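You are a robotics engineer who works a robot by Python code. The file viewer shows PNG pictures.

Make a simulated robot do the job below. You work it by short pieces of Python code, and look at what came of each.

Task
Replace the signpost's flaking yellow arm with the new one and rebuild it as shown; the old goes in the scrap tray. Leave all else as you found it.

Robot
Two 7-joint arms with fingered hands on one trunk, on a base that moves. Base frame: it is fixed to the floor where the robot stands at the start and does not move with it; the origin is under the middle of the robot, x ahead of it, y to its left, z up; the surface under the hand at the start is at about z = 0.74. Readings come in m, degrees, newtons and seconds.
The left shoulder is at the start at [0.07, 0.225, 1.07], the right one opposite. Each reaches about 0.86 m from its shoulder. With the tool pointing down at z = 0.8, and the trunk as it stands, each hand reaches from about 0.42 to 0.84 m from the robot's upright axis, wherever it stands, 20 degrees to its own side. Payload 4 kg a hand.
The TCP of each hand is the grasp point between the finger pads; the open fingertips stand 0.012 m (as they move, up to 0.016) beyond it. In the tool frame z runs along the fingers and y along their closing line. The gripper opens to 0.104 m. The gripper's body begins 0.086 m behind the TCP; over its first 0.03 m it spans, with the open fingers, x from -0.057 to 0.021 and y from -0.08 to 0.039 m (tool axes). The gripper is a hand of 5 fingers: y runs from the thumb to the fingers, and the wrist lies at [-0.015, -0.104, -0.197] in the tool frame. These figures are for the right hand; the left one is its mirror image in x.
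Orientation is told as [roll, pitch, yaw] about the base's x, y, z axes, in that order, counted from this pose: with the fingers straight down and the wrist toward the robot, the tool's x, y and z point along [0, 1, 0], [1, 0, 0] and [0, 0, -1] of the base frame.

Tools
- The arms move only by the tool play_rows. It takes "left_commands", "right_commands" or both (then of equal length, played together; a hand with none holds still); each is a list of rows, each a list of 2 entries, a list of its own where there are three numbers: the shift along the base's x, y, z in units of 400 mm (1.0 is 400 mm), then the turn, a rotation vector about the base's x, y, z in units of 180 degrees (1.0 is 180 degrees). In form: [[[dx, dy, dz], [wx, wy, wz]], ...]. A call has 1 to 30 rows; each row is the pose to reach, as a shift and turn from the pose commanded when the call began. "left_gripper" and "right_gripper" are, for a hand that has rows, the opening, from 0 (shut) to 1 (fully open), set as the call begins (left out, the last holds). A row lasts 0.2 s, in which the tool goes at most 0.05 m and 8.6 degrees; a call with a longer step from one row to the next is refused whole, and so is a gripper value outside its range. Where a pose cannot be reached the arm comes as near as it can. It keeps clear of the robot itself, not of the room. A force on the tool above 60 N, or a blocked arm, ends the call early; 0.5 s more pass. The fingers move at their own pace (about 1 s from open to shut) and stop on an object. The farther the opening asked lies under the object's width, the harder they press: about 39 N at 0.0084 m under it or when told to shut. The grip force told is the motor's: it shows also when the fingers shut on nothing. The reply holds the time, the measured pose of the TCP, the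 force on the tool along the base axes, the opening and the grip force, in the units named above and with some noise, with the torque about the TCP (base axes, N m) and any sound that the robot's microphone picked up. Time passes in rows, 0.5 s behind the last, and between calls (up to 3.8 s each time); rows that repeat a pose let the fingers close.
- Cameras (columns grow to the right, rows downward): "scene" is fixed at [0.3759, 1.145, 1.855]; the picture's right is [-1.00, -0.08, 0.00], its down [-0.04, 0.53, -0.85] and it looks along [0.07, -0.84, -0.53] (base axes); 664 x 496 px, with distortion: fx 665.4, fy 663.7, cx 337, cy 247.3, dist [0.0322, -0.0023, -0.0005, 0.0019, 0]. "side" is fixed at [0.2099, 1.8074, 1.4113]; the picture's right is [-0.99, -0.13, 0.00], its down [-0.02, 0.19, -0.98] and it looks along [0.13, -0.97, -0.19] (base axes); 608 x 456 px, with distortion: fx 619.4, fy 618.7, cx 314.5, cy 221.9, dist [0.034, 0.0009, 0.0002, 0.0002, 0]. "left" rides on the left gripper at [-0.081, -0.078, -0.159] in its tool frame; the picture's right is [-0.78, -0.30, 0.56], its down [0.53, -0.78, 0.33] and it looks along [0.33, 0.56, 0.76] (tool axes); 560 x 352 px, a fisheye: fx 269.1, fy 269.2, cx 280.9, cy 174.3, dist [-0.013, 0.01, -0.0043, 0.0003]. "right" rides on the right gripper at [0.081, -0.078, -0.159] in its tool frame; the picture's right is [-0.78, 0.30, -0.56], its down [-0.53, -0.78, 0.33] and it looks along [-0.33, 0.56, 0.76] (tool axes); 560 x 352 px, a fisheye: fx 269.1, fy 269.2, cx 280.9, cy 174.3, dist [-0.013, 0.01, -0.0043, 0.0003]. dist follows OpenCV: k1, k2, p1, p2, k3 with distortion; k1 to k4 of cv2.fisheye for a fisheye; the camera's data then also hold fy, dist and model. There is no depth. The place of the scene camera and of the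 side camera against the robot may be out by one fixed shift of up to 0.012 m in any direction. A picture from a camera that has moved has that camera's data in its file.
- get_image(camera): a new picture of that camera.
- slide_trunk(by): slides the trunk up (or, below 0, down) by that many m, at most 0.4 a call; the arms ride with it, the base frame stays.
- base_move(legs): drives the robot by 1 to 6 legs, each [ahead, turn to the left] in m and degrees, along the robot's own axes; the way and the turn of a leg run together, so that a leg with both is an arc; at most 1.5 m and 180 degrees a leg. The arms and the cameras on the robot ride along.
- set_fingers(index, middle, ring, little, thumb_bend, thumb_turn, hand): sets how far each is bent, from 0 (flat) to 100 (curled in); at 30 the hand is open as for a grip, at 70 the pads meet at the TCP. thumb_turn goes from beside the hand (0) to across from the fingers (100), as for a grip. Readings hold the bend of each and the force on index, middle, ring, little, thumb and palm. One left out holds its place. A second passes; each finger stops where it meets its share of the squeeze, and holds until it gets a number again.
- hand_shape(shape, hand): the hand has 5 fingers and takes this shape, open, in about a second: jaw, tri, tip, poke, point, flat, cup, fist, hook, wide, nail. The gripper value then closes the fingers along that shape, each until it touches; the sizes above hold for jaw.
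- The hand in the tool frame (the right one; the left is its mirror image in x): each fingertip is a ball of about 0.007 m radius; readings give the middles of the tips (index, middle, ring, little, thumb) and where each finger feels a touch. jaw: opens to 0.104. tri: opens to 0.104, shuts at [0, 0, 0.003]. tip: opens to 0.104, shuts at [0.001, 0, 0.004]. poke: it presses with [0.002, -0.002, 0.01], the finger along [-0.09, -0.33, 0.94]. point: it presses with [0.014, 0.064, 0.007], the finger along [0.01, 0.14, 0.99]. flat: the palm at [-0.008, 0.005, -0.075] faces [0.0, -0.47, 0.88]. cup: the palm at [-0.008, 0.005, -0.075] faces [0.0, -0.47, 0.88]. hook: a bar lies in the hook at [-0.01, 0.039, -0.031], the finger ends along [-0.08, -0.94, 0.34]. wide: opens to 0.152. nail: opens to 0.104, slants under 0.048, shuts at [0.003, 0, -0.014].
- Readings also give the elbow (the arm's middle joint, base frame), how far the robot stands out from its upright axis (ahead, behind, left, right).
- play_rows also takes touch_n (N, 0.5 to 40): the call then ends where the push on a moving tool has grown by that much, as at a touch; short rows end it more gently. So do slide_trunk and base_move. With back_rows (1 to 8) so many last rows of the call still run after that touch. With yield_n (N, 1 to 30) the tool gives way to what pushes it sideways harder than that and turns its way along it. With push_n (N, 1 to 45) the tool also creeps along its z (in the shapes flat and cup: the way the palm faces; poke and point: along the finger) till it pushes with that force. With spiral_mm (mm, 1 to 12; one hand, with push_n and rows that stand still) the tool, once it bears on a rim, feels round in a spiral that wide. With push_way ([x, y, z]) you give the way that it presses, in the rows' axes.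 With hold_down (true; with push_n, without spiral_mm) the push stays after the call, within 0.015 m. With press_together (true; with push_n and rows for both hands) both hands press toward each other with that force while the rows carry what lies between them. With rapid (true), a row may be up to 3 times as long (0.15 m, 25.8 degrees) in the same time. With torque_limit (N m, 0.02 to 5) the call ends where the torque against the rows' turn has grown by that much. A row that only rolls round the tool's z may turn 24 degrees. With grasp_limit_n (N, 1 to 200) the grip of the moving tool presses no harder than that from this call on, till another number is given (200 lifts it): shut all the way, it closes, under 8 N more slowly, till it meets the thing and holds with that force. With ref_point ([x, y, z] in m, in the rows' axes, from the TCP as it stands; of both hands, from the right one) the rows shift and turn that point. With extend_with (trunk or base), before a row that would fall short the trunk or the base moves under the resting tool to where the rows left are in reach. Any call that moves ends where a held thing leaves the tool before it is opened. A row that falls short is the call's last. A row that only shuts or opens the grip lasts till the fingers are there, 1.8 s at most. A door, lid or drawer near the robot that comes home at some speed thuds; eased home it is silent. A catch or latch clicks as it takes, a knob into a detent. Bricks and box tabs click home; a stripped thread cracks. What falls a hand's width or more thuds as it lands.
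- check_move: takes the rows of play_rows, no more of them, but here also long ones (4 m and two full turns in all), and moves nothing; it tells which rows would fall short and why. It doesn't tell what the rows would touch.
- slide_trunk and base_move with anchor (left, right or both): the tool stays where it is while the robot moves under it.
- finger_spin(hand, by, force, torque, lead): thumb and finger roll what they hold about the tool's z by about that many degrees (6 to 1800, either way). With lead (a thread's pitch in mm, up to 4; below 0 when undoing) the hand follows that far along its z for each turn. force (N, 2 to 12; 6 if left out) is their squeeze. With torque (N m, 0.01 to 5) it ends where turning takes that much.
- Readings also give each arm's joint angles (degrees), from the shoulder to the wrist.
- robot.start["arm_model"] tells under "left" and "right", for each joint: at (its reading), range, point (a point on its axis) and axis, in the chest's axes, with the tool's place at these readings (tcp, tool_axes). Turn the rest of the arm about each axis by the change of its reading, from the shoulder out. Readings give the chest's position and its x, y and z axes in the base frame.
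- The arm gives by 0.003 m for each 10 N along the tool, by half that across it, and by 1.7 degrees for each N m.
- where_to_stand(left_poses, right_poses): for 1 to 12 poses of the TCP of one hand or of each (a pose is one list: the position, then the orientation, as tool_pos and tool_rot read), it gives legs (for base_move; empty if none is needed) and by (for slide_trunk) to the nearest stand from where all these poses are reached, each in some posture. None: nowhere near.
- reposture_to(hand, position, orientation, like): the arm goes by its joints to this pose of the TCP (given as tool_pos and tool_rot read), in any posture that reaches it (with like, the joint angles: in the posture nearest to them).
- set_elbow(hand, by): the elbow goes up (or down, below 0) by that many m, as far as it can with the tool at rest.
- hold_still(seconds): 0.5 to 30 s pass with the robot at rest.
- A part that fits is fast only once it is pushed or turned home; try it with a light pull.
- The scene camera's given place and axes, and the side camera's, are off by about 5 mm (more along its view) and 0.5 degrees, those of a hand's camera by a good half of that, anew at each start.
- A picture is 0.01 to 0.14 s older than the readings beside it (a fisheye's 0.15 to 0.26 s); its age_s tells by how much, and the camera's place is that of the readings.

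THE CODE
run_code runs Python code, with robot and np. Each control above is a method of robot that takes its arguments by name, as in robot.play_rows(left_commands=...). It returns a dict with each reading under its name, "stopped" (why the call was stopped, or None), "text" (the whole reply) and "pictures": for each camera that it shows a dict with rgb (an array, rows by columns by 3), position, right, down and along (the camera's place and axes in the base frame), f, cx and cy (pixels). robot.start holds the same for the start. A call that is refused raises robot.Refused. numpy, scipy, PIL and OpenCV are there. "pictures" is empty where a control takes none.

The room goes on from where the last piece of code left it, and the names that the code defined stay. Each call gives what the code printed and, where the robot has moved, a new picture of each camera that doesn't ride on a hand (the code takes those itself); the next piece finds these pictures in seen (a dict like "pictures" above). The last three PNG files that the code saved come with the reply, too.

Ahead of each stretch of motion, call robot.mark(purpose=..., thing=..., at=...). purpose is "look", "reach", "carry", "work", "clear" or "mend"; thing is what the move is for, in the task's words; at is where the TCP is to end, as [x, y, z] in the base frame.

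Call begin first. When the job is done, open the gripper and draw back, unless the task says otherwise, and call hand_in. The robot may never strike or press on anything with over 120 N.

Request:
begin()

```text
The code runs in /workdir/runs/start0.
t: 0.0
left_tool_pos: [0.5385, -0.1039, 1.2552]
left_tool_rot: [0.0, -0.1, 0.0]
left_force: [0.0, 0.9, -0.1]
left_wrist_torque: [0.0, 0.0, -0.01]
left_opening: 0.1035
left_finger_force: 0.1
left_shape: jaw
left_bend: [30.0, 30.0, 30.0, 30.0, 30.0, 97.0]
left_finger forces: [0.0, 0.1, 0.0, 0.1, 0.1, 0.1]
left_fingertips: [[-0.0045, 0.0579, 0.0032], [0.011, 0.0595, 0.0042], [0.0285, 0.0604, -0.0008], [0.0424, 0.0568, -0.0195], [0.0011, -0.0591, 0.0013]]
left_joint angles: [119.5, -18.3, -42.4, 40.7, 44.1, -113.7, 45.7]
left_elbow: [0.3328, 0.1098, 1.2358]
right_tool_pos: [0.3318, -0.4828, 1.2085]
right_tool_rot: [-0.1, 0.0, 0.0]
right_force: [0.4, 0.1, 0.9]
right_wrist_torque: [-0.04, 0.01, -0.01]
right_opening: 0.1038
right_finger_force: 0.1
right_shape: jaw
right_bend: [30.0, 30.0, 30.0, 30.0, 30.0, 97.0]
right_finger forces: [0.1, 0.0, 0.1, 0.0, 0.0, 0.1]
right_fingertips: [[0.0065, 0.0579, 0.0023], [-0.01, 0.0589, 0.0032], [-0.0281, 0.0589, 0.0003], [-0.0428, 0.0574, -0.0196], [-0.0001, -0.0589, 0.0015]]
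right_joint angles: [14.0, 100.6, 44.8, 95.4, 102.4, -110.1, 13.6]
right_elbow: [0.0695, -0.5468, 1.1469]
trunk travel left (down, up): [-0.565, 0.375]
robot x, y, heading: [0.0044, -0.0006, -0.1]
stands out: [0.615, 0.27, 0.308, 0.61]
chest position: [-0.0001, -0.0014, 1.0693]
chest axes: [[1.0, 0.0, -0.0002], [0.0, 1.0, 0.0003], [0.0002, -0.0003, 1.0]]
at 0 s; pictures: scene, side
```

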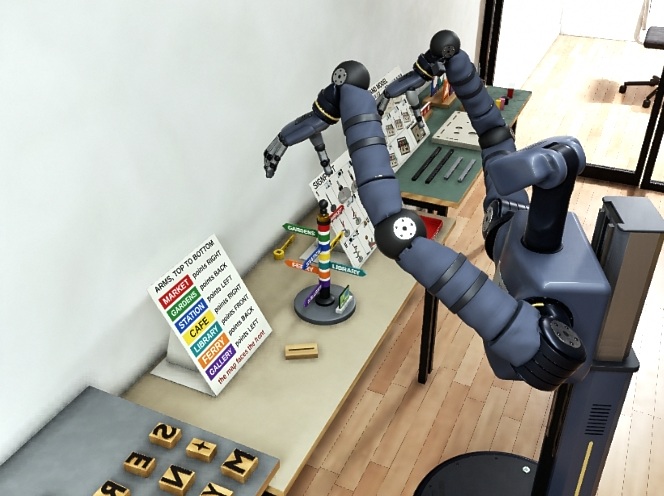

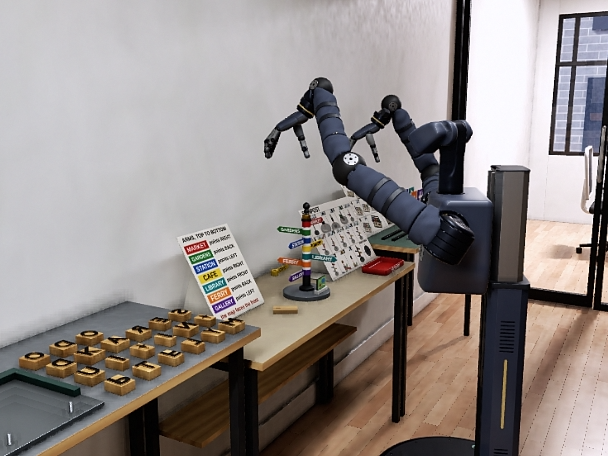

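```python
import numpy as np, cv2
from PIL import Image
print(robot.start.keys())
P=robot.start['pictures']
for k,v in P.items(): print(k,{a:b for a,b in v.items() if a!='rgb'})
def save(rgb,name,box=None,s=1):
    im=Image.fromarray(np.asarray(rgb).astype(np.uint8))
    if box: im=im.crop(box)
    im=im.resize((int(im.width*s),int(im.height*s)),Image.LANCZOS); im.save(name)
L=robot.get_image(camera='left'); print(L.keys(), L.get('text'))
R=robot.get_image(camera='right')
save(L['pictures']['left']['rgb'],'l.png',s=2)
save(R['pictures']['right']['rgb'],'r.png',s=2)
save(P['scene']['rgb'],'s.png',(230,130,470,380),4)
print(robot.start['arm_model'])
```

```text
dict_keys(['stopped', 'text', 't', 'left_tool_pos', 'left_tool_rot', 'left_force', 'left_wrist_torque', 'left_opening', 'left_finger_force', 'left_shape', 'left_bend', 'left_finger forces', 'left_fingertips', 'left_joint angles', 'left_elbow', 'right_tool_pos', 'right_tool_rot', 'right_force', 'right_wrist_torque', 'right_opening', 'right_finger_force', 'right_shape', 'right_bend', 'right_finger forces', 'right_fingertips', 'right_joint angles', 'right_elbow', 'trunk travel left (down, up)', 'robot x, y, heading', 'stands out', 'chest position', 'chest axes', 'pictures', 'arm_model'])
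scene {'position': array([0.3759, 1.145 , 1.855 ]), 'right': array([-0.9966, -0.0819,  0.    ]), 'down': array([-0.0435,  0.5294, -0.8473]), 'along': array([ 0.0694, -0.8444, -0.5312]), 'f': 665.4, 'cx': 337.0, 'cy': 247.3, 'fy': 663.7, 'dist': array([ 0.0322, -0.0023, -0.0005,  0.0019,  0.    ]), 'model': 'radial', 'age_s': 0.107}
right {'position': array([ 0.2543, -0.4017,  1.3684]), 'right': array([ 0.297 , -0.7763,  0.556 ]), 'down': array([-0.7773, -0.5347, -0.3313]), 'along': array([ 0.5546, -0.3338, -0.7623]), 'f': 269.1, 'cx': 280.9, 'cy': 174.3, 'fy': 269.2, 'dist': array([-0.013 ,  0.01  , -0.0043,  0.0003]), 'model': 'fisheye', 'age_s': 0.212}
left {'position': array([ 0.4606, -0.1839,  1.414 ]), 'right': array([-0.2951, -0.7768, -0.5563]), 'down': array([-0.7775,  0.5336, -0.3327]), 'along': array([ 0.5553,  0.3344, -0.7615]), 'f': 269.1, 'cx': 280.9, 'cy': 174.3, 'fy': 269.2, 'dist': array([-0.013 ,  0.01  , -0.0043,  0.0003]), 'model': 'fisheye', 'age_s': 0.193}
side {'position': array([0.2099, 1.8074, 1.4113]), 'right': array([-0.9918, -0.1279,  0.    ]), 'down': array([-0.0241,  0.187 , -0.9821]), 'along': array([ 0.1256, -0.974 , -0.1886]), 'f': 619.4, 'cx': 314.5, 'cy': 221.9, 'fy': 618.7, 'dist': array([0.034 , 0.0009, 0.0002, 0.0002, 0.    ]), 'model': 'radial', 'age_s': 0.06}
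dict_keys(['stopped', 'text', 'taken', 'pictures']) taken
{'left': {'at': [119.51, -18.29, -42.36, 40.74, 44.11, -113.69, 45.69], 'range': [[-66.0, 170.0], [-23.0, 147.0], [-147.0, 147.0], [2.0, 144.0], [-164.0, 164.0], [-115.0, 115.0], [-172.0, 172.0]], 'point': [[0.0698, 0.1553, 0.0], [0.0698, 0.2253, 0.0], [0.1516, 0.1942, 0.0463], [0.3315, 0.109, 0.1652], [0.3773, 0.0496, 0.2332], [0.4338, -0.0885, 0.3821], [0.467, -0.0885, 0.3382]], 'axis': [[0.0, -1.0, 0.0003], [-0.4927, 0.0002, 0.8702], [-0.8262, 0.3137, -0.4679], [0.1302, -0.7018, -0.7004], [-0.2684, 0.6551, -0.7062], [-0.5708, -0.6987, -0.4312], [-0.6027, -0.0001, 0.798]], 'slides': [False, False, False, False, False, False, False], 'tcp': [0.5385, -0.1035, 0.1849], 'tool_axes': [[-0.0003, 1.0, -0.0001], [1.0, 0.0003, 0.0011], [0.0011, -0.0001, -1.0]]}, 'right': {'at': [14.04, 100.58, 44.77, 95.4, 102.43, -110.07, 13.62], 'range': [[-66.0, 170.0], [-23.0, 147.0], [-147.0, 147.0], [2.0, 144.0], [-164.0, 164.0], [-115.0, 115.0], [-172.0, 172.0]], 'point': [[0.0698, -0.1547, 0.0001], [0.0698, -0.2247, 0.0001], [0.0654, -0.322, 0.0178], [0.0655, -0.5465, 0.0759], [0.1175, -0.5438, 0.1627], [0.2276, -0.4972, 0.3363], [0.2607, -0.4972, 0.2924]], 'axis': [[0.0, -1.0, 0.0003], [-0.9701, -0.0001, -0.2428], [-0.0446, -0.983, 0.1784], [-0.8527, 0.1305, 0.5059], [0.5224, 0.2215, 0.8234], [0.188, -0.9718, 0.1421], [0.6019, -0.0003, -0.7985]], 'slides': [False, False, False, False, False, False, False], 'tcp': [0.3321, -0.4822, 0.139], 'tool_axes': [[0.0, 1.0, -0.0004], [1.0, 0.0, 0.0002], [0.0002, -0.0004, -1.0]]}}
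at 0 s; pictures: l.png, r.png, s.png
```

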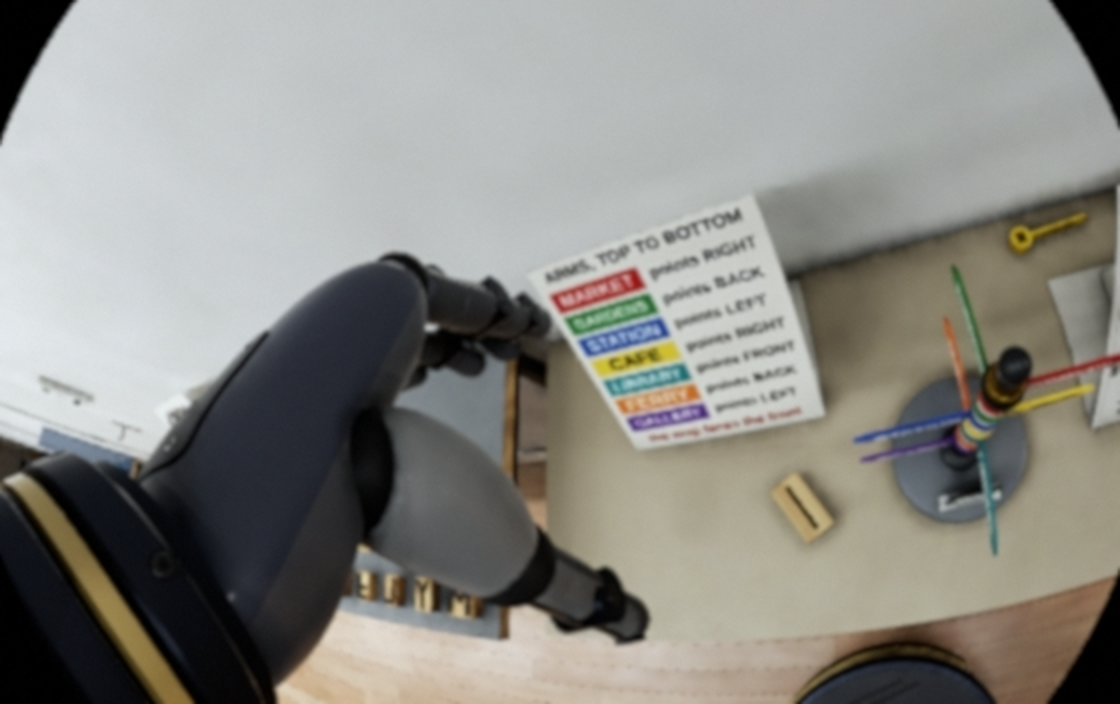

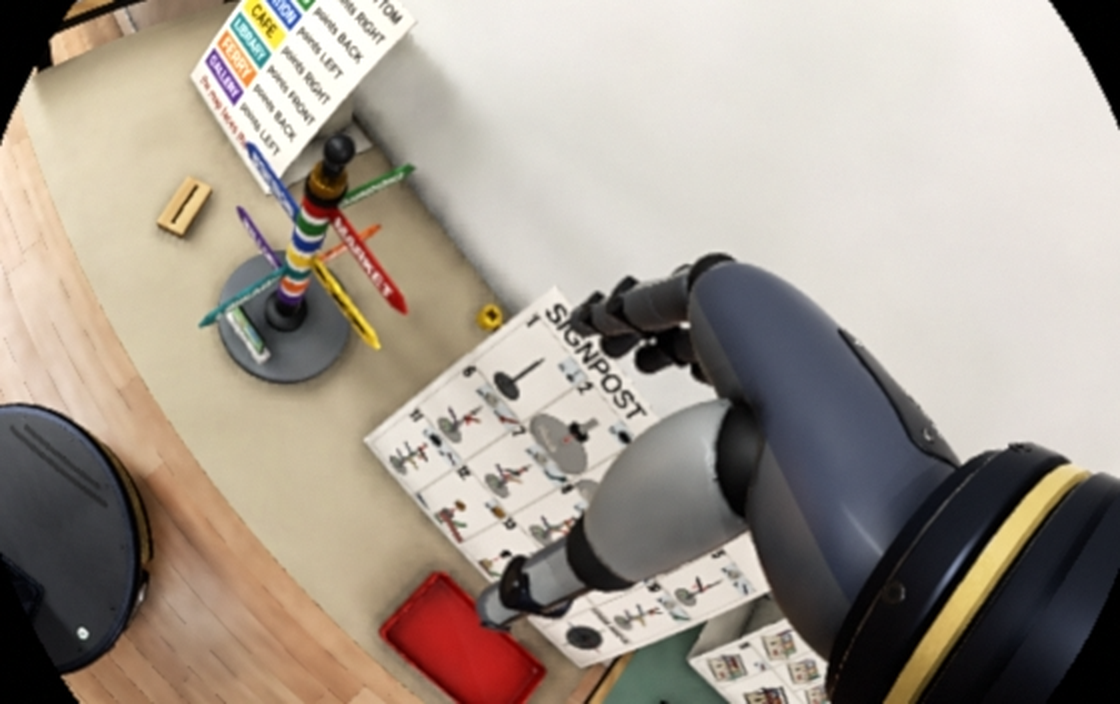

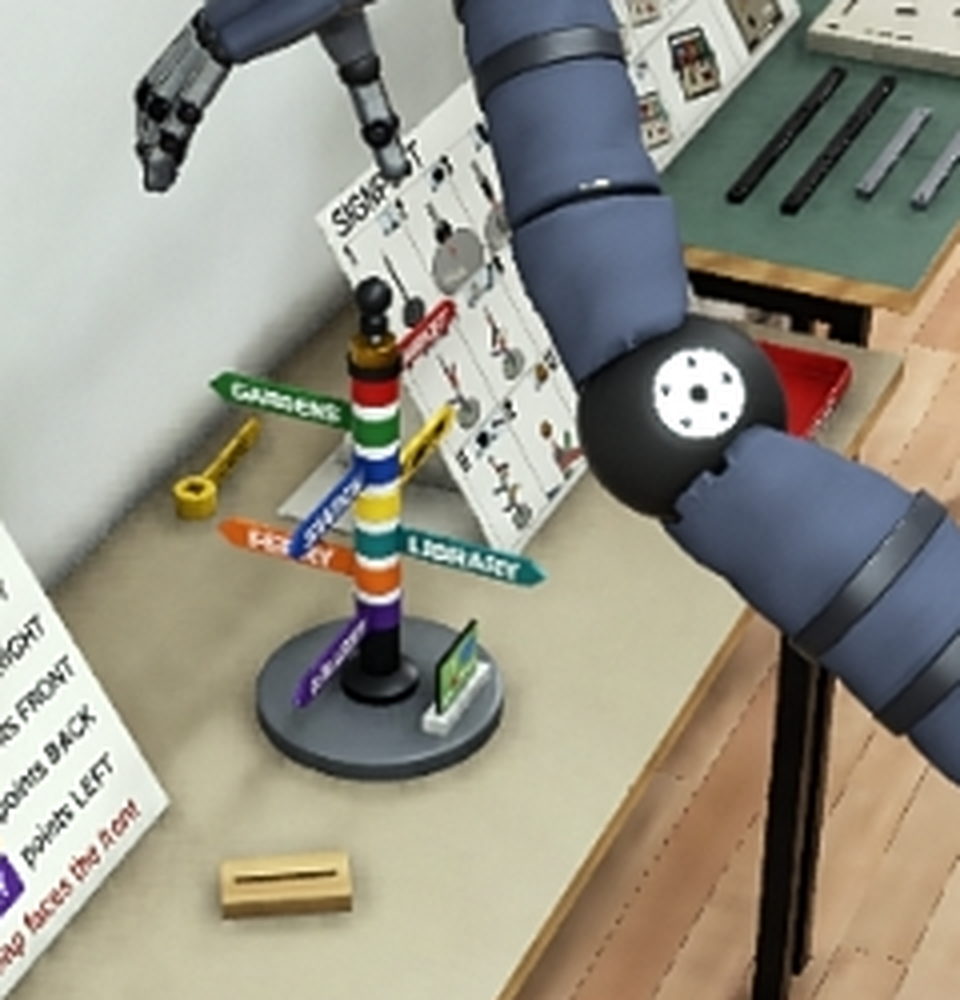

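```python
save(P['side']['rgb'],'s2.png',(250,180,420,330),6)
save(R['pictures']['right']['rgb'],'r.png',(60,40,280,210),5)
save(L['pictures']['left']['rgb'],'l.png',(370,80,560,300),5)
```

```text
at 0 s; pictures: s2.png, r.png, l.png
```

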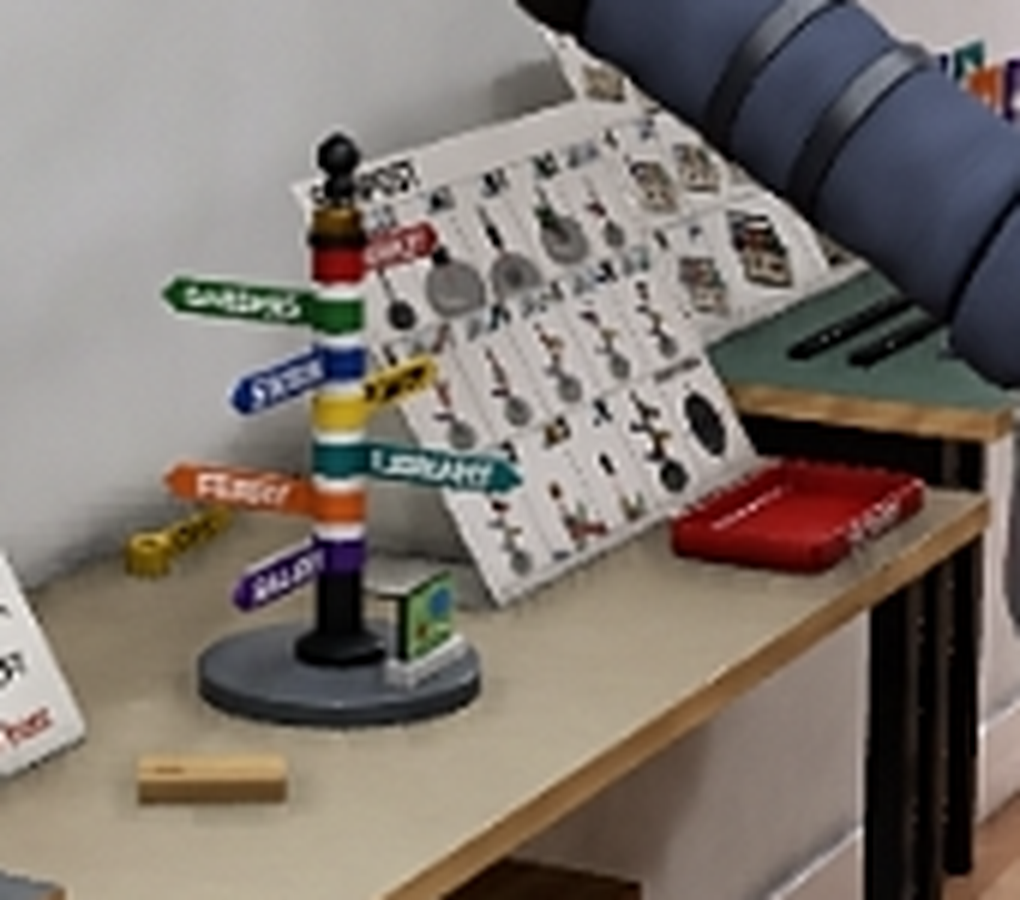

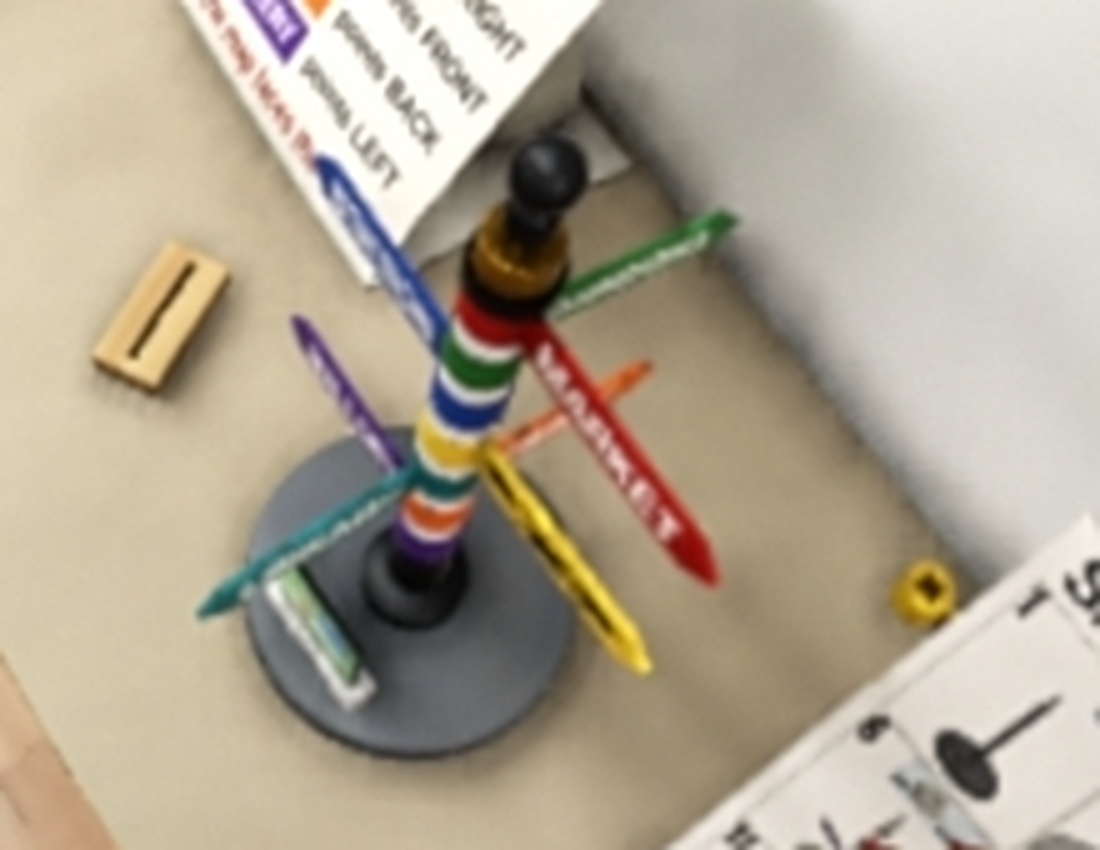

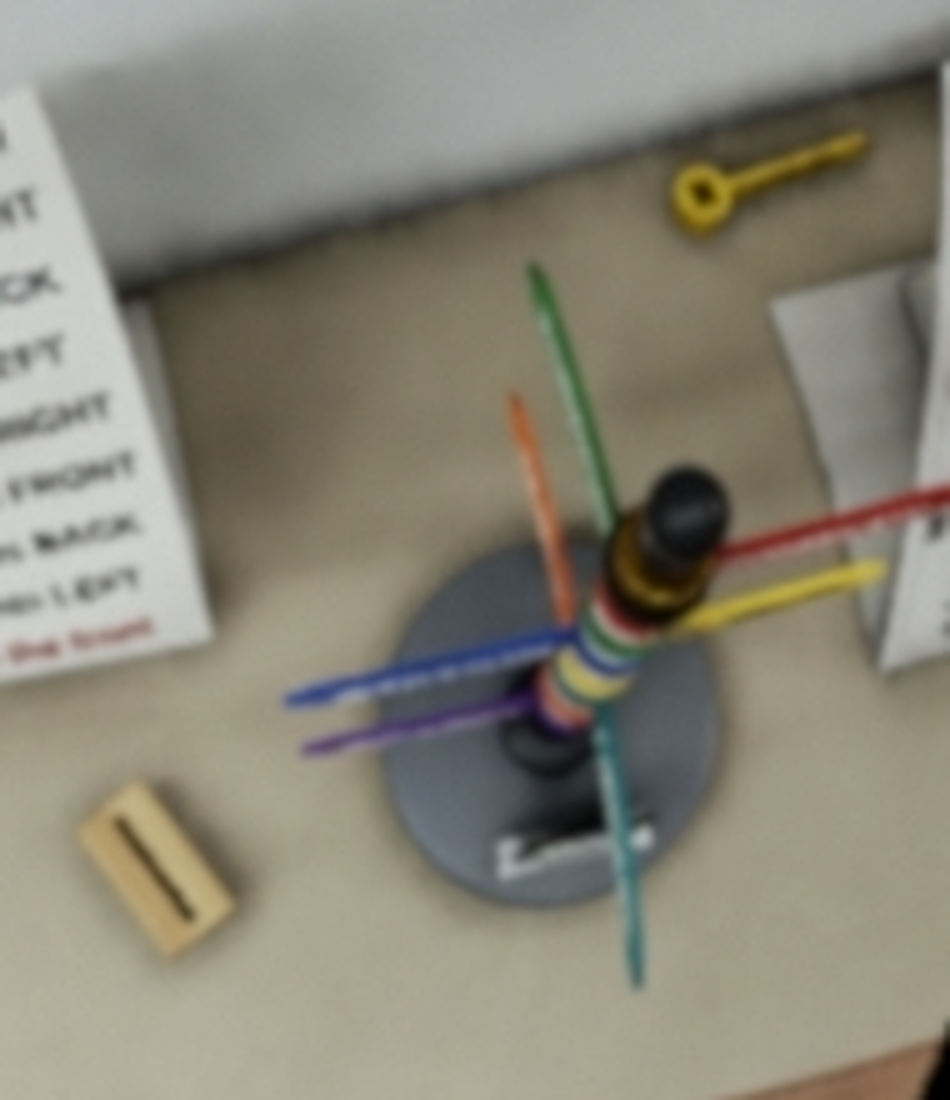

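```python
from scipy.spatial.transform import Rotation as Rot
from scipy.optimize import least_squares
def Kof(c): return np.array([[c['f'],0,c['cx']],[0,c.get('fy',c['f']),c['cy']],[0,0,1.]])
def Rof(c): return np.array([c['right'],c['down'],c['along']],float)
def proj(c,X):
    X=np.atleast_2d(np.array(X,float)); Y=(X-np.array(c['position']))@Rof(c).T
    d=np.array(c['dist'],float)
    if c['model']=='fisheye':
        r=np.hypot(Y[:,0],Y[:,1]); th=np.arctan2(r,Y[:,2]); td=th*(1+d[0]*th**2+d[1]*th**4+d[2]*th**6+d[3]*th**8)
        s=td/np.maximum(r,1e-12); x=Y[:,0]*s; y=Y[:,1]*s
    else:
        a=Y[:,0]/Y[:,2]; b=Y[:,1]/Y[:,2]; r2=a*a+b*b; k=1+d[0]*r2+d[1]*r2**2+d[4]*r2**3
        x=a*k+2*d[2]*a*b+d[3]*(r2+2*a*a); y=b*k+d[2]*(r2+2*b*b)+2*d[3]*a*b
    return np.c_[c['f']*x+c['cx'],c['fy']*y+c['cy']]
def ray(c,uv):
    uv=np.array(uv,float).reshape(1,1,2); d=np.array(c['dist'],float)
    if c['model']=='fisheye':
        x=(uv[0,0,0]-c['cx'])/c['f']; y=(uv[0,0,1]-c['cy'])/c['fy']; td=np.hypot(x,y); th=td
        for i in range(20): th=td/(1+d[0]*th**2+d[1]*th**4+d[2]*th**6+d[3]*th**8)
        v=np.array([x/td*np.sin(th),y/td*np.sin(th),np.cos(th)])
    else:
        p=cv2.undistortPoints(uv,Kof(c),d)[0,0]; v=np.array([p[0],p[1],1.])
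    v=Rof(c).T@v; return v/np.linalg.norm(v)
def onz(c,uv,z):
    v=ray(c,uv); p=np.array(c['position']); return p+v*(z-p[2])/v[2]
def tri(obs):
    A=np.zeros((3,3));b=np.zeros(3)
    for c,uv in obs:
        v=ray(c,uv); M=np.eye(3)-np.outer(v,v); A+=M; b+=M@np.array(c['position'])
    X=np.linalg.solve(A,b)
    return X,[np.round(proj(c,X)[0]-np.array(uv),1).tolist() for c,uv in obs]
np.set_printoptions(precision=4,suppress=True)
cS,cD,cL,cR=P['scene'],P['side'],L['pictures']['left'],R['pictures']['right']
fS=lambda x,y:(230+x/4-.5,130+y/4-.5)
fD=lambda x,y:(250+x/6-.5,180+y/6-.5)
fR=lambda x,y:(60+x/5-.5,40+y/5-.5)
fL=lambda x,y:(370+x/5-.5,80+y/5-.5)
pts={'ball':[(373,296),(338,156),(548,174),(688,510)],
'green tip':[(210,384),(161,294),(738,217),(533,260)],
'teal tip':[(547,576),(523,473),(197,614),(638,990)],
'blue tip':[(292,553),(232,402),(317,158),(284,702)],
'orange tip':[(218,528),(163,481),(652,366),(515,393)],
'purple tip':[(296,703),(235,598),(296,316),(302,751)],
'yellow tip':[(453,412),(437,369),(648,672),(887,571)],
'red tip':[(454,308),(438,236),(716,585),None],
'new hub top':[(195,487),(148,542),(928,586),(702,192)],
'new tip':[(258,425),(232,514),None,(868,142)],
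'block':[(287,872),(213,768),(162,310),(155,868)],
'base':[(380,690),(340,662),(410,588),(550,715)]}
for k,v in pts.items():
    obs=[(c,f(*p)) for c,f,p in zip((cS,cD,cR,cL),(fS,fD,fR,fL),v) if p]
    print(k,*tri(obs), tri([o for o in obs if o[0]['model']=='fisheye'])[0] if sum(o[0]['model']=='fisheye' for o in obs)>1 else '')
```

```text
ball [ 0.5177 -0.3153  1.0596] [[5.6, 1.8], [-1.0, -0.4], [2.5, -1.2], [-3.7, -4.5]] [ 0.5094 -0.3149  1.0636]
green tip [ 0.6333 -0.3598  0.9649] [[4.6, 1.6], [-1.2, -0.3], [1.8, -0.1], [-2.8, -2.4]] [ 0.6237 -0.3581  0.9721]
teal tip [ 0.4027 -0.2708  0.8846] [[5.4, 1.5], [-0.6, -0.7], [1.1, -1.9], [-1.3, -4.1]] [ 0.3963 -0.2707  0.8875]
blue tip [ 0.5604 -0.2007  0.9379] [[4.6, 2.5], [-0.6, -0.6], [1.0, -1.4], [-1.0, -3.8]] [ 0.5548 -0.2003  0.9379]
orange tip [ 0.6326 -0.3597  0.8491] [[4.6, 2.0], [-1.0, -0.5], [1.4, -0.4], [-2.1, -2.6]] [ 0.6232 -0.3579  0.8572]
purple tip [ 0.5605 -0.2009  0.8235] [[4.6, 2.0], [-0.8, -0.6], [0.5, -0.9], [-0.9, -3.3]] [ 0.5544 -0.2009  0.8263]
yellow tip [ 0.4733 -0.4299  0.9087] [[5.8, 1.7], [-1.1, -0.6], [1.2, -1.1], [-2.5, -4.2]] [ 0.465  -0.4273  0.9164]
red tip [ 0.4766 -0.4306  0.9908] [[4.6, 1.5], [-2.1, -0.2], [2.8, -2.3]] 
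new hub top [ 0.6821 -0.5502  0.7577] [[4.4, 2.2], [-1.4, -0.6], [1.3, -0.5], [-1.4, -1.8]] [ 0.6736 -0.5458  0.7647]
new tip [ 0.6488 -0.6707  0.7453] [[4.7, 1.4], [-1.9, -0.3], [-1.2, -2.6]] 
block [ 0.5578 -0.1146  0.7539] [[4.5, 3.0], [-0.6, -1.3], [0.6, -1.0], [-0.3, -2.9]] [ 0.5528 -0.1137  0.7539]
base [ 0.5171 -0.3156  0.7515] [[4.8, 1.8], [-0.9, -0.3], [1.6, -1.9], [-0.7, -1.9]] [ 0.5121 -0.3149  0.7489]
at 0 s; pictures: none, as the robot has not moved
```

```python
def grab(cam,n=6):
    cs=[robot.get_image(camera=cam)['pictures'][cam] for i in range(n)]
    c=dict(cs[0]); c['rgb']=np.mean([x['rgb'].astype(np.float32) for x in cs],0)
    for k in('position','right','down','along'): c[k]=np.mean([x[k] for x in cs],0)
    return c
cS,cD,cL,cR=[grab(k) for k in('scene','side','left','right')]
def flat(c,O,U,V,w,h,res=0.0004,name=None):
    O,U,V=map(np.array,(O,U,V))
    nu,nv=int(w/res),int(h/res)
    uu,vv=np.meshgrid(np.arange(nu)*res,np.arange(nv)*res)
    X=O+uu.reshape(-1,1)*U+vv.reshape(-1,1)*V
    p=proj(c,X).astype(np.float32)
    im=cv2.remap(c['rgb'].astype(np.float32),p[:,0].reshape(nv,nu),p[:,1].reshape(nv,nu),cv2.INTER_CUBIC)
    im=np.clip(im,0,255).astype(np.uint8)
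    if name: Image.fromarray(im).save(name)
    return im
TL=tri([(cS,fS(316,218)),(cD,fD(292,187)),(cR,(556/2,286/2))]);BL=tri([(cS,fS(503,563)),(cD,fD(500,603)),(cR,(364/2,440/2))])
BR=tri([(cD,fD(762,466)),(cR,(581/2,667/2))])
print(TL,BL,BR)
U=BR[0]-BL[0]; w=np.linalg.norm(U);U/=w; V=BL[0]-TL[0]; h=np.linalg.norm(V);V/=h
print(w,h,U,V)
flat(cR,TL[0]-.02*U-.02*V,U,V,w+.04,h+.04,name='a.png');
flat(cD,TL[0]-.02*U-.02*V,U,V,w+.04,h+.04,name='b.png');
```

```text
(array([ 0.5843, -0.5372,  1.0006]), [[3.9, 1.5], [-2.0, -0.1], [2.2, -1.4]]) (array([ 0.4413, -0.4815,  0.7459]), [[4.8, 2.6], [-1.9, -1.0], [2.6, -2.1]]) (array([ 0.2802, -0.8762,  0.739 ]), [[-0.4, 0.0], [-0.2, 0.5]])
0.4263933337411668 0.2974181839951864 [-0.3777 -0.9258 -0.0161] [-0.4809  0.1873 -0.8566]
at 0 s; pictures: a.png, b.png
```

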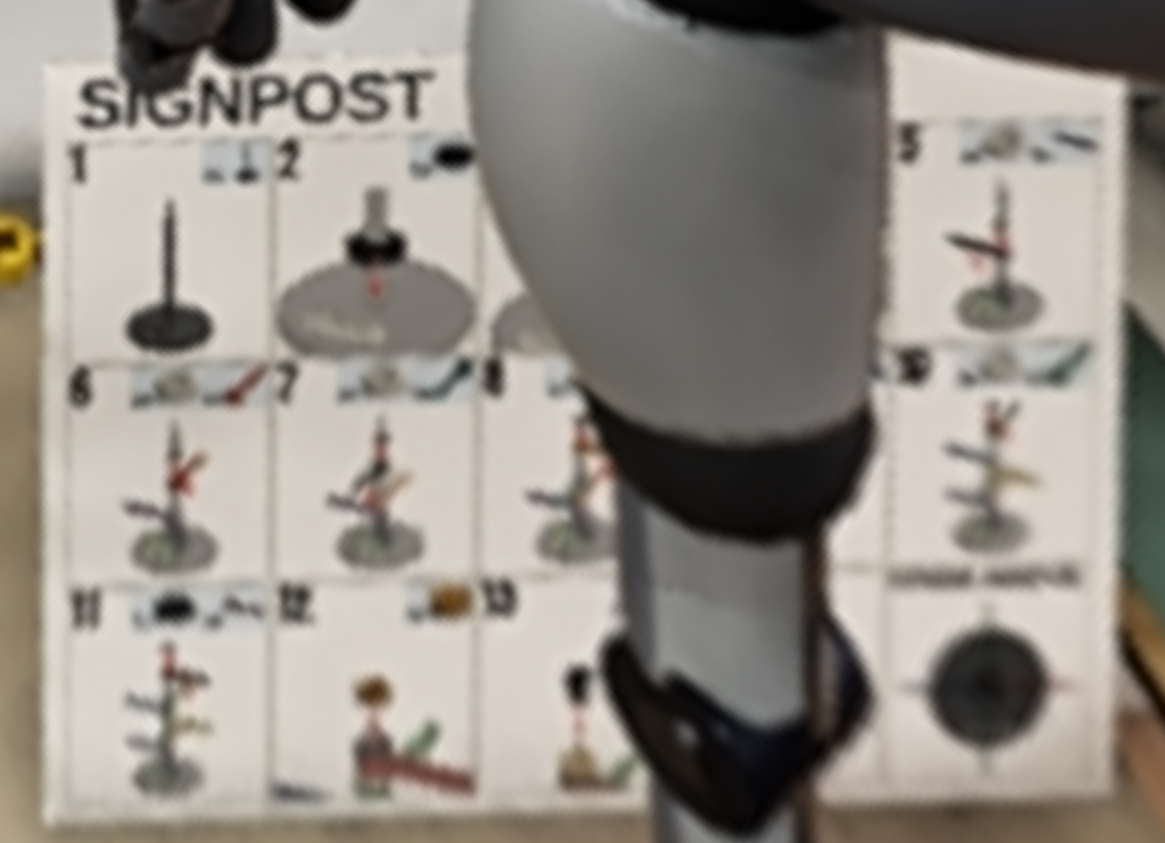

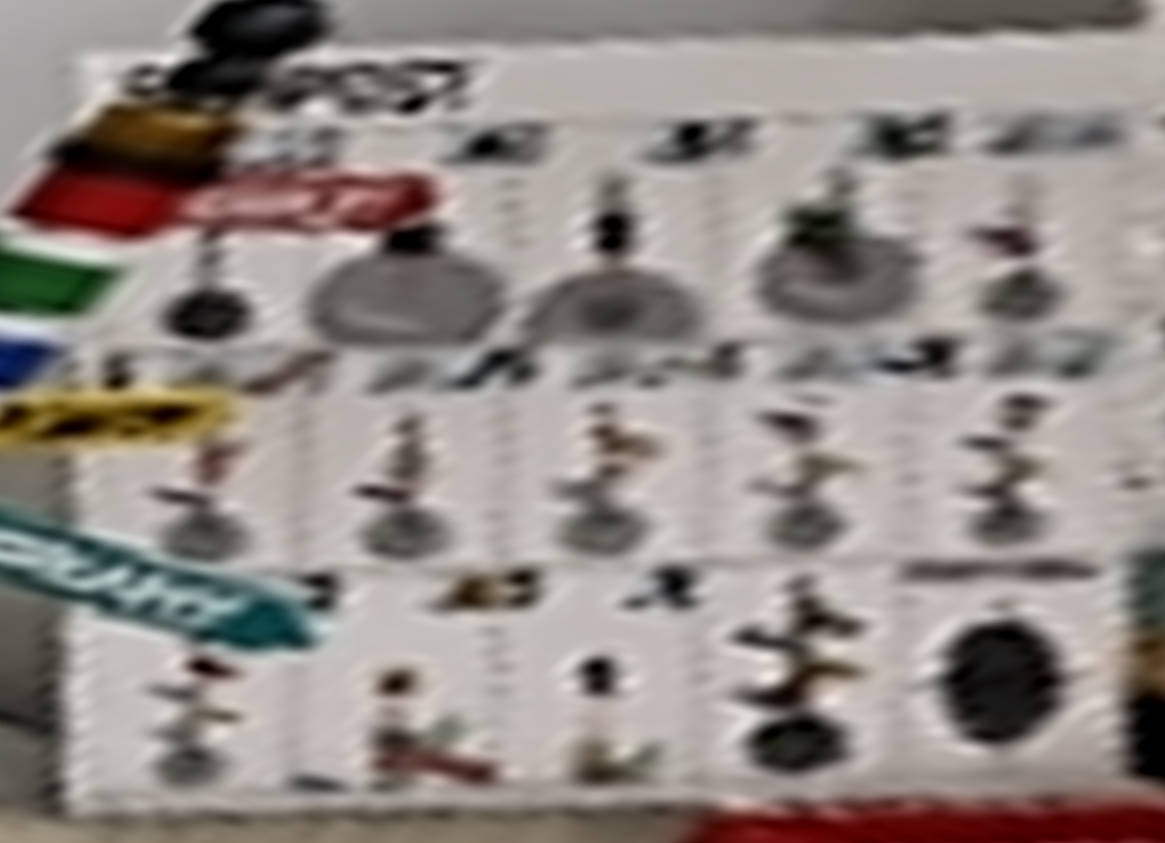

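```python
from PIL import ImageDraw
def ortho(c,z,x0=0.2,x1=0.95,y0=-1.0,y1=0.35,res=0.001,name=None,step=0.1):
    im=flat(c,[x1,y1,z],[0,-1,0],[-1,0,0],y1-y0,x1-x0,res)
    I=Image.fromarray(im); d=ImageDraw.Draw(I)
    for x in np.arange(np.ceil(x0/step-1e-6)*step,x1,step):
        d.line([(0,(x1-x)/res),(I.width,(x1-x)/res)],fill=(0,255,255),width=1); d.text((2,(x1-x)/res),'%.3f'%x,fill=(255,0,0))
    for y in np.arange(np.ceil(y0/step-1e-6)*step,y1,step):
        d.line([((y1-y)/res,0),((y1-y)/res,I.height)],fill=(0,255,255),width=1); d.text(((y1-y)/res+2,2),'%.3f'%y,fill=(255,0,0))
    if name: I.save(name)
    return I
ortho(cS,0.74,name='a.png');ortho(cL,0.74,name='b.png');ortho(cR,0.74,name='c.png');
```

```text
at 0 s; pictures: a.png, b.png, c.png
```

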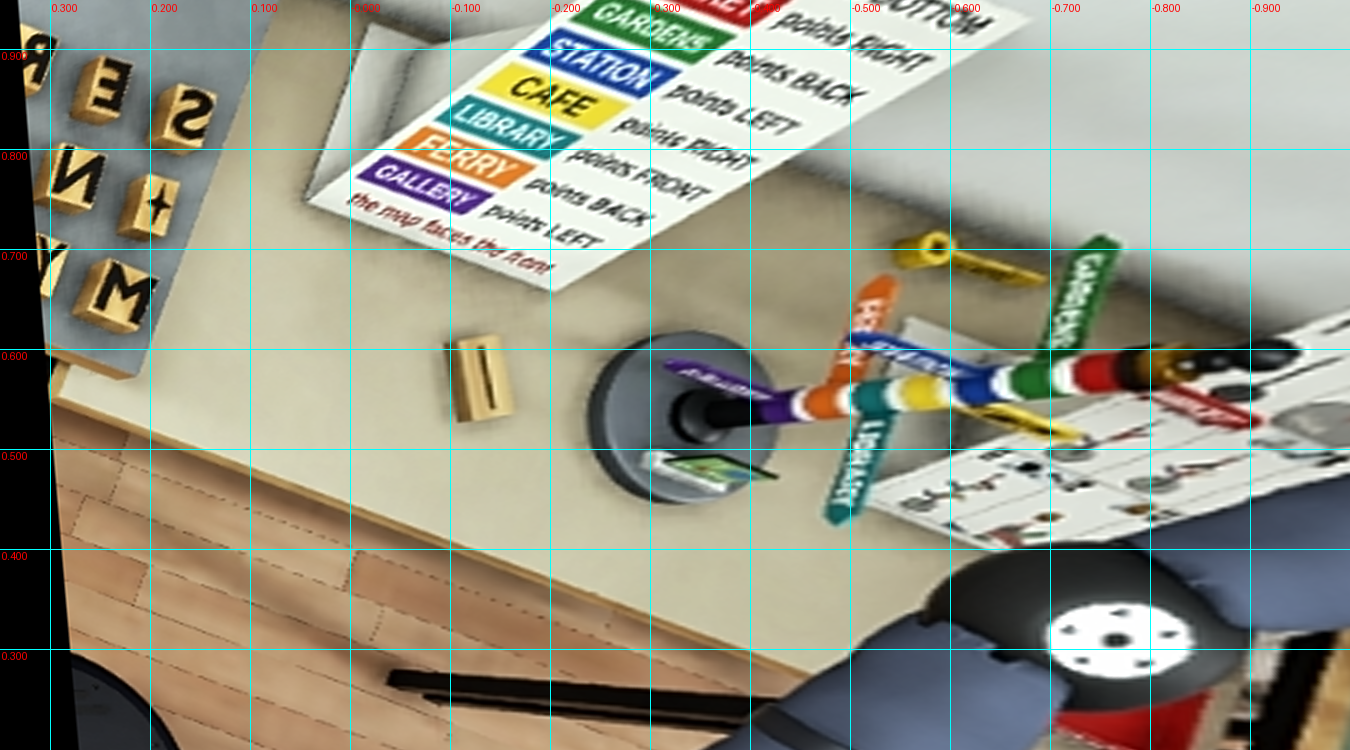

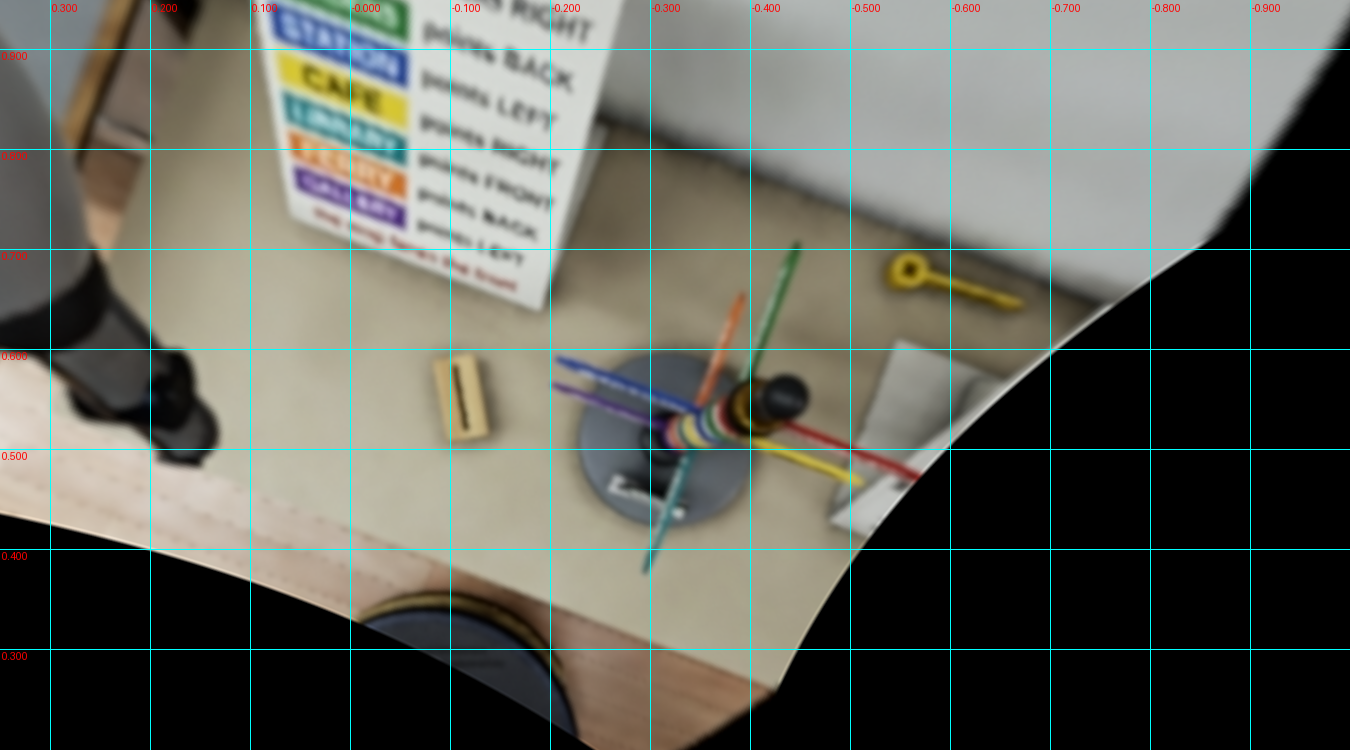

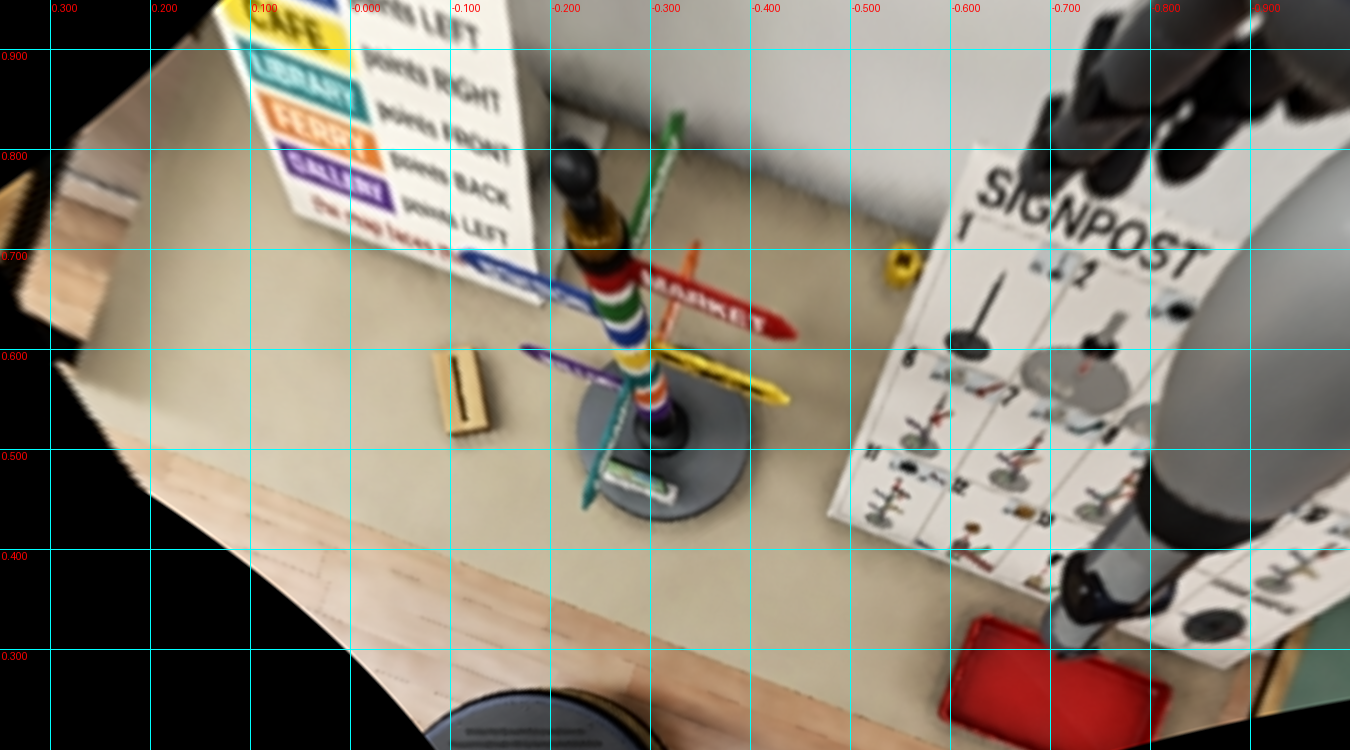

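```python
AM=robot.start['arm_model']
R0=np.array([[0,1,0],[1,0,0],[0,0,-1.]]).T
def rpy2R(r): return Rot.from_euler('xyz',r,degrees=True).as_matrix()@R0
def R2rpy(M): return Rot.from_matrix(M@R0.T).as_euler('xyz',degrees=True)
def fk(hand,q,chest):
    m=AM[hand]; M=np.eye(3); t=np.zeros(3); pts=[]
    for i in range(7):
        p=np.array(m['point'][i]); a=np.array(m['axis'][i]); a=a/np.linalg.norm(a)
        pts.append(M@p+t+chest)
        Ri=Rot.from_rotvec(a*np.radians(q[i]-m['at'][i])).as_matrix()
        t=M@(p-Ri@p)+t; M=M@Ri
    return M@np.array(m['tcp'])+t+chest, M@np.array(m['tool_axes']).T, np.array(pts)
def ik(hand,p,M,chest,q0,w=0.0005):
    lo,hi=np.array(AM[hand]['range']).T
    def f(q):
        a,B,_=fk(hand,q,chest)
        return np.r_[(a-p)*10,Rot.from_matrix(B@M.T).as_rotvec()*2,w*(q-q0)/10]
    s=least_squares(f,np.clip(q0,lo+1.01,hi-1.01),bounds=(lo+1,hi-1))
    return s.x,np.linalg.norm(s.fun[:6])
TA=-21.0
O=np.array([0.514,-0.315,0]); RT=Rot.from_euler('z',TA,degrees=True).as_matrix()
def W(b,l,z): return O+RT@np.array([b,l,z])
def T(p): return (np.array(p)-O)@RT
def ori(psi,tilt,pitch=0):
    # psi: closing axis in table frame; tilt>0: right hand leans to its little-finger side
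    return (RT@Rot.from_euler('z',psi,degrees=True).as_matrix()@Rot.from_euler('y',pitch,degrees=True).as_matrix()@Rot.from_euler('x',tilt,degrees=True).as_matrix())@R0
print(ori(-45,30), R2rpy(ori(-45,30)))
q0=np.array(robot.start['right_joint angles'])
for dz in (0,0.1,0.2):
    ch=np.array([0,0,1.07+dz]); print('dz',dz)
    for nm,p,M in [('fin',W(0,0,1.1),ori(-45,30)),('fin0',W(0,0,1.1),ori(0,0)),('yel',W(0,0,.91),ori(-45,30)),('yel0',W(0,0,.91),ori(0,30)),('lay',W(-.12,.35,.75),ori(0,30)),('lay2',W(-.12,.5,.75),ori(0,30)),('corner',W(.234,-.16,.75),ori(-50,22)),('tray',W(-.11,-.42,.76),ori(-45,30))]:
        q,e=ik('right',p,M,ch,q0); a,B,pp=fk('right',q,ch)
        print(nm,np.round(q),round(e,4),'elbow',T(pp[3]).round(3),'wrist',T(pp[5]).round(3))
```

```text
[[ 0.7912  0.4067  0.4568]
 [ 0.3522 -0.9135  0.2034]
 [ 0.5     0.     -0.866 ]] [ 30.   0. -66.]
dz 0
fin [-22. 124.  47. 119.  81. -85. 128.] 0.0 elbow [-0.272 -0.292  1.248] wrist [-0.153 -0.005  1.263]
fin0 [-23. 128.  45. 106.  95. -77.  64.] 0.0 elbow [-0.268 -0.277  1.261] wrist [-0.104 -0.015  1.297]
yel [  34.   47.  -20.  131.   21. -114.  104.] 0.0 elbow [-0.228 -0.243  0.888] wrist [-0.153 -0.005  1.073]
yel0 [ 18.  52.   4. 122.  56. -84.  57.] 0.0 elbow [-0.276 -0.29   0.885] wrist [-0.104 -0.112  1.073]
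lay [ 22.   1. -42. 107.  -8. -82.  75.] 0.0 elbow [-0.322 -0.019  0.769] wrist [-0.224  0.238  0.913]
lay2 [-65. 146.  50. 119.  35. -29. 148.] 2.5529 elbow [-0.142 -0.142  1.178] wrist [-0.153  0.125  1.018]
corner [ 40.  36. -10.  62.  10. -68.  72.] 0.0 elbow [-0.203 -0.188  0.878] wrist [ 0.1   -0.136  0.927]
tray [-19.  23.  74. 105.  48. -77.  20.] 0.0 elbow [-0.478 -0.246  0.789] wrist [-0.263 -0.425  0.923]
dz 0.1
fin [-35. 118.  47. 128.  66. -83. 138.] 0.0 elbow [-0.243 -0.3    1.3  ] wrist [-0.153 -0.005  1.263]
fin0 [-32. 122.  43. 117.  81. -71.  74.] 0.0 elbow [-0.247 -0.29   1.321] wrist [-0.104 -0.015  1.297]
yel [  13.   35.  -12.  128.    3. -100.   95.] 0.0 elbow [-0.306 -0.219  0.908] wrist [-0.153 -0.005  1.073]
yel0 [  5.  43.   7. 119.  46. -74.  48.] 0.0 elbow [-0.33  -0.271  0.931] wrist [-0.104 -0.112  1.073]
lay [ 11.  -2. -37.  95. -15. -64.  72.] 0.0 elbow [-0.381 -0.022  0.85 ] wrist [-0.224  0.238  0.913]
lay2 [ 30. -19. -46.  60. -20. -58.  88.] 0.0 elbow [-0.333  0.097  0.912] wrist [-0.224  0.388  0.913]
corner [ 38.  31.  -8.  48.   4. -52.  73.] 0.0 elbow [-0.209 -0.161  0.958] wrist [ 0.1   -0.136  0.927]
tray [-22.  19.  66.  94.  50. -60.  14.] 0.0 elbow [-0.501 -0.229  0.883] wrist [-0.263 -0.425  0.923]
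dz 0.2
fin [  30.   42.  -16.  131.   17. -114.   99.] 0.0 elbow [-0.238 -0.229  1.065] wrist [-0.153 -0.005  1.263]
fin0 [-46. 119.  42. 121.  65. -66.  85.] 0.0 elbow [-0.222 -0.291  1.379] wrist [-0.104 -0.015  1.297]
yel [  1.  27. -11. 119.  -8. -83.  94.] 0.0 elbow [-0.372 -0.202  0.974] wrist [-0.153 -0.005  1.073]
yel0 [ -3.  32.   6. 111.  40. -62.  37.] 0.0 elbow [-0.376 -0.239  0.992] wrist [-0.104 -0.112  1.073]
lay [  5. -12. -24.  77. -23. -42.  64.] 0.0 elbow [-0.433  0.011  0.951] wrist [-0.224  0.238  0.913]
lay2 [ 35. -22. -54.  33. -25. -40. 107.] 0.0001 elbow [-0.327  0.12   1.032] wrist [-0.224  0.388  0.913]
corner [ 51.  25. -26.   7.   6. -23.  82.] 0.0636 elbow [-0.169 -0.106  1.094] wrist [ 0.093 -0.136  0.929]
tray [-22.  20.  57.  77.  58. -42.   4.] 0.0 elbow [-0.499 -0.233  0.985] wrist [-0.263 -0.425  0.923]
at 0 s; pictures: none, as the robot has not moved
```

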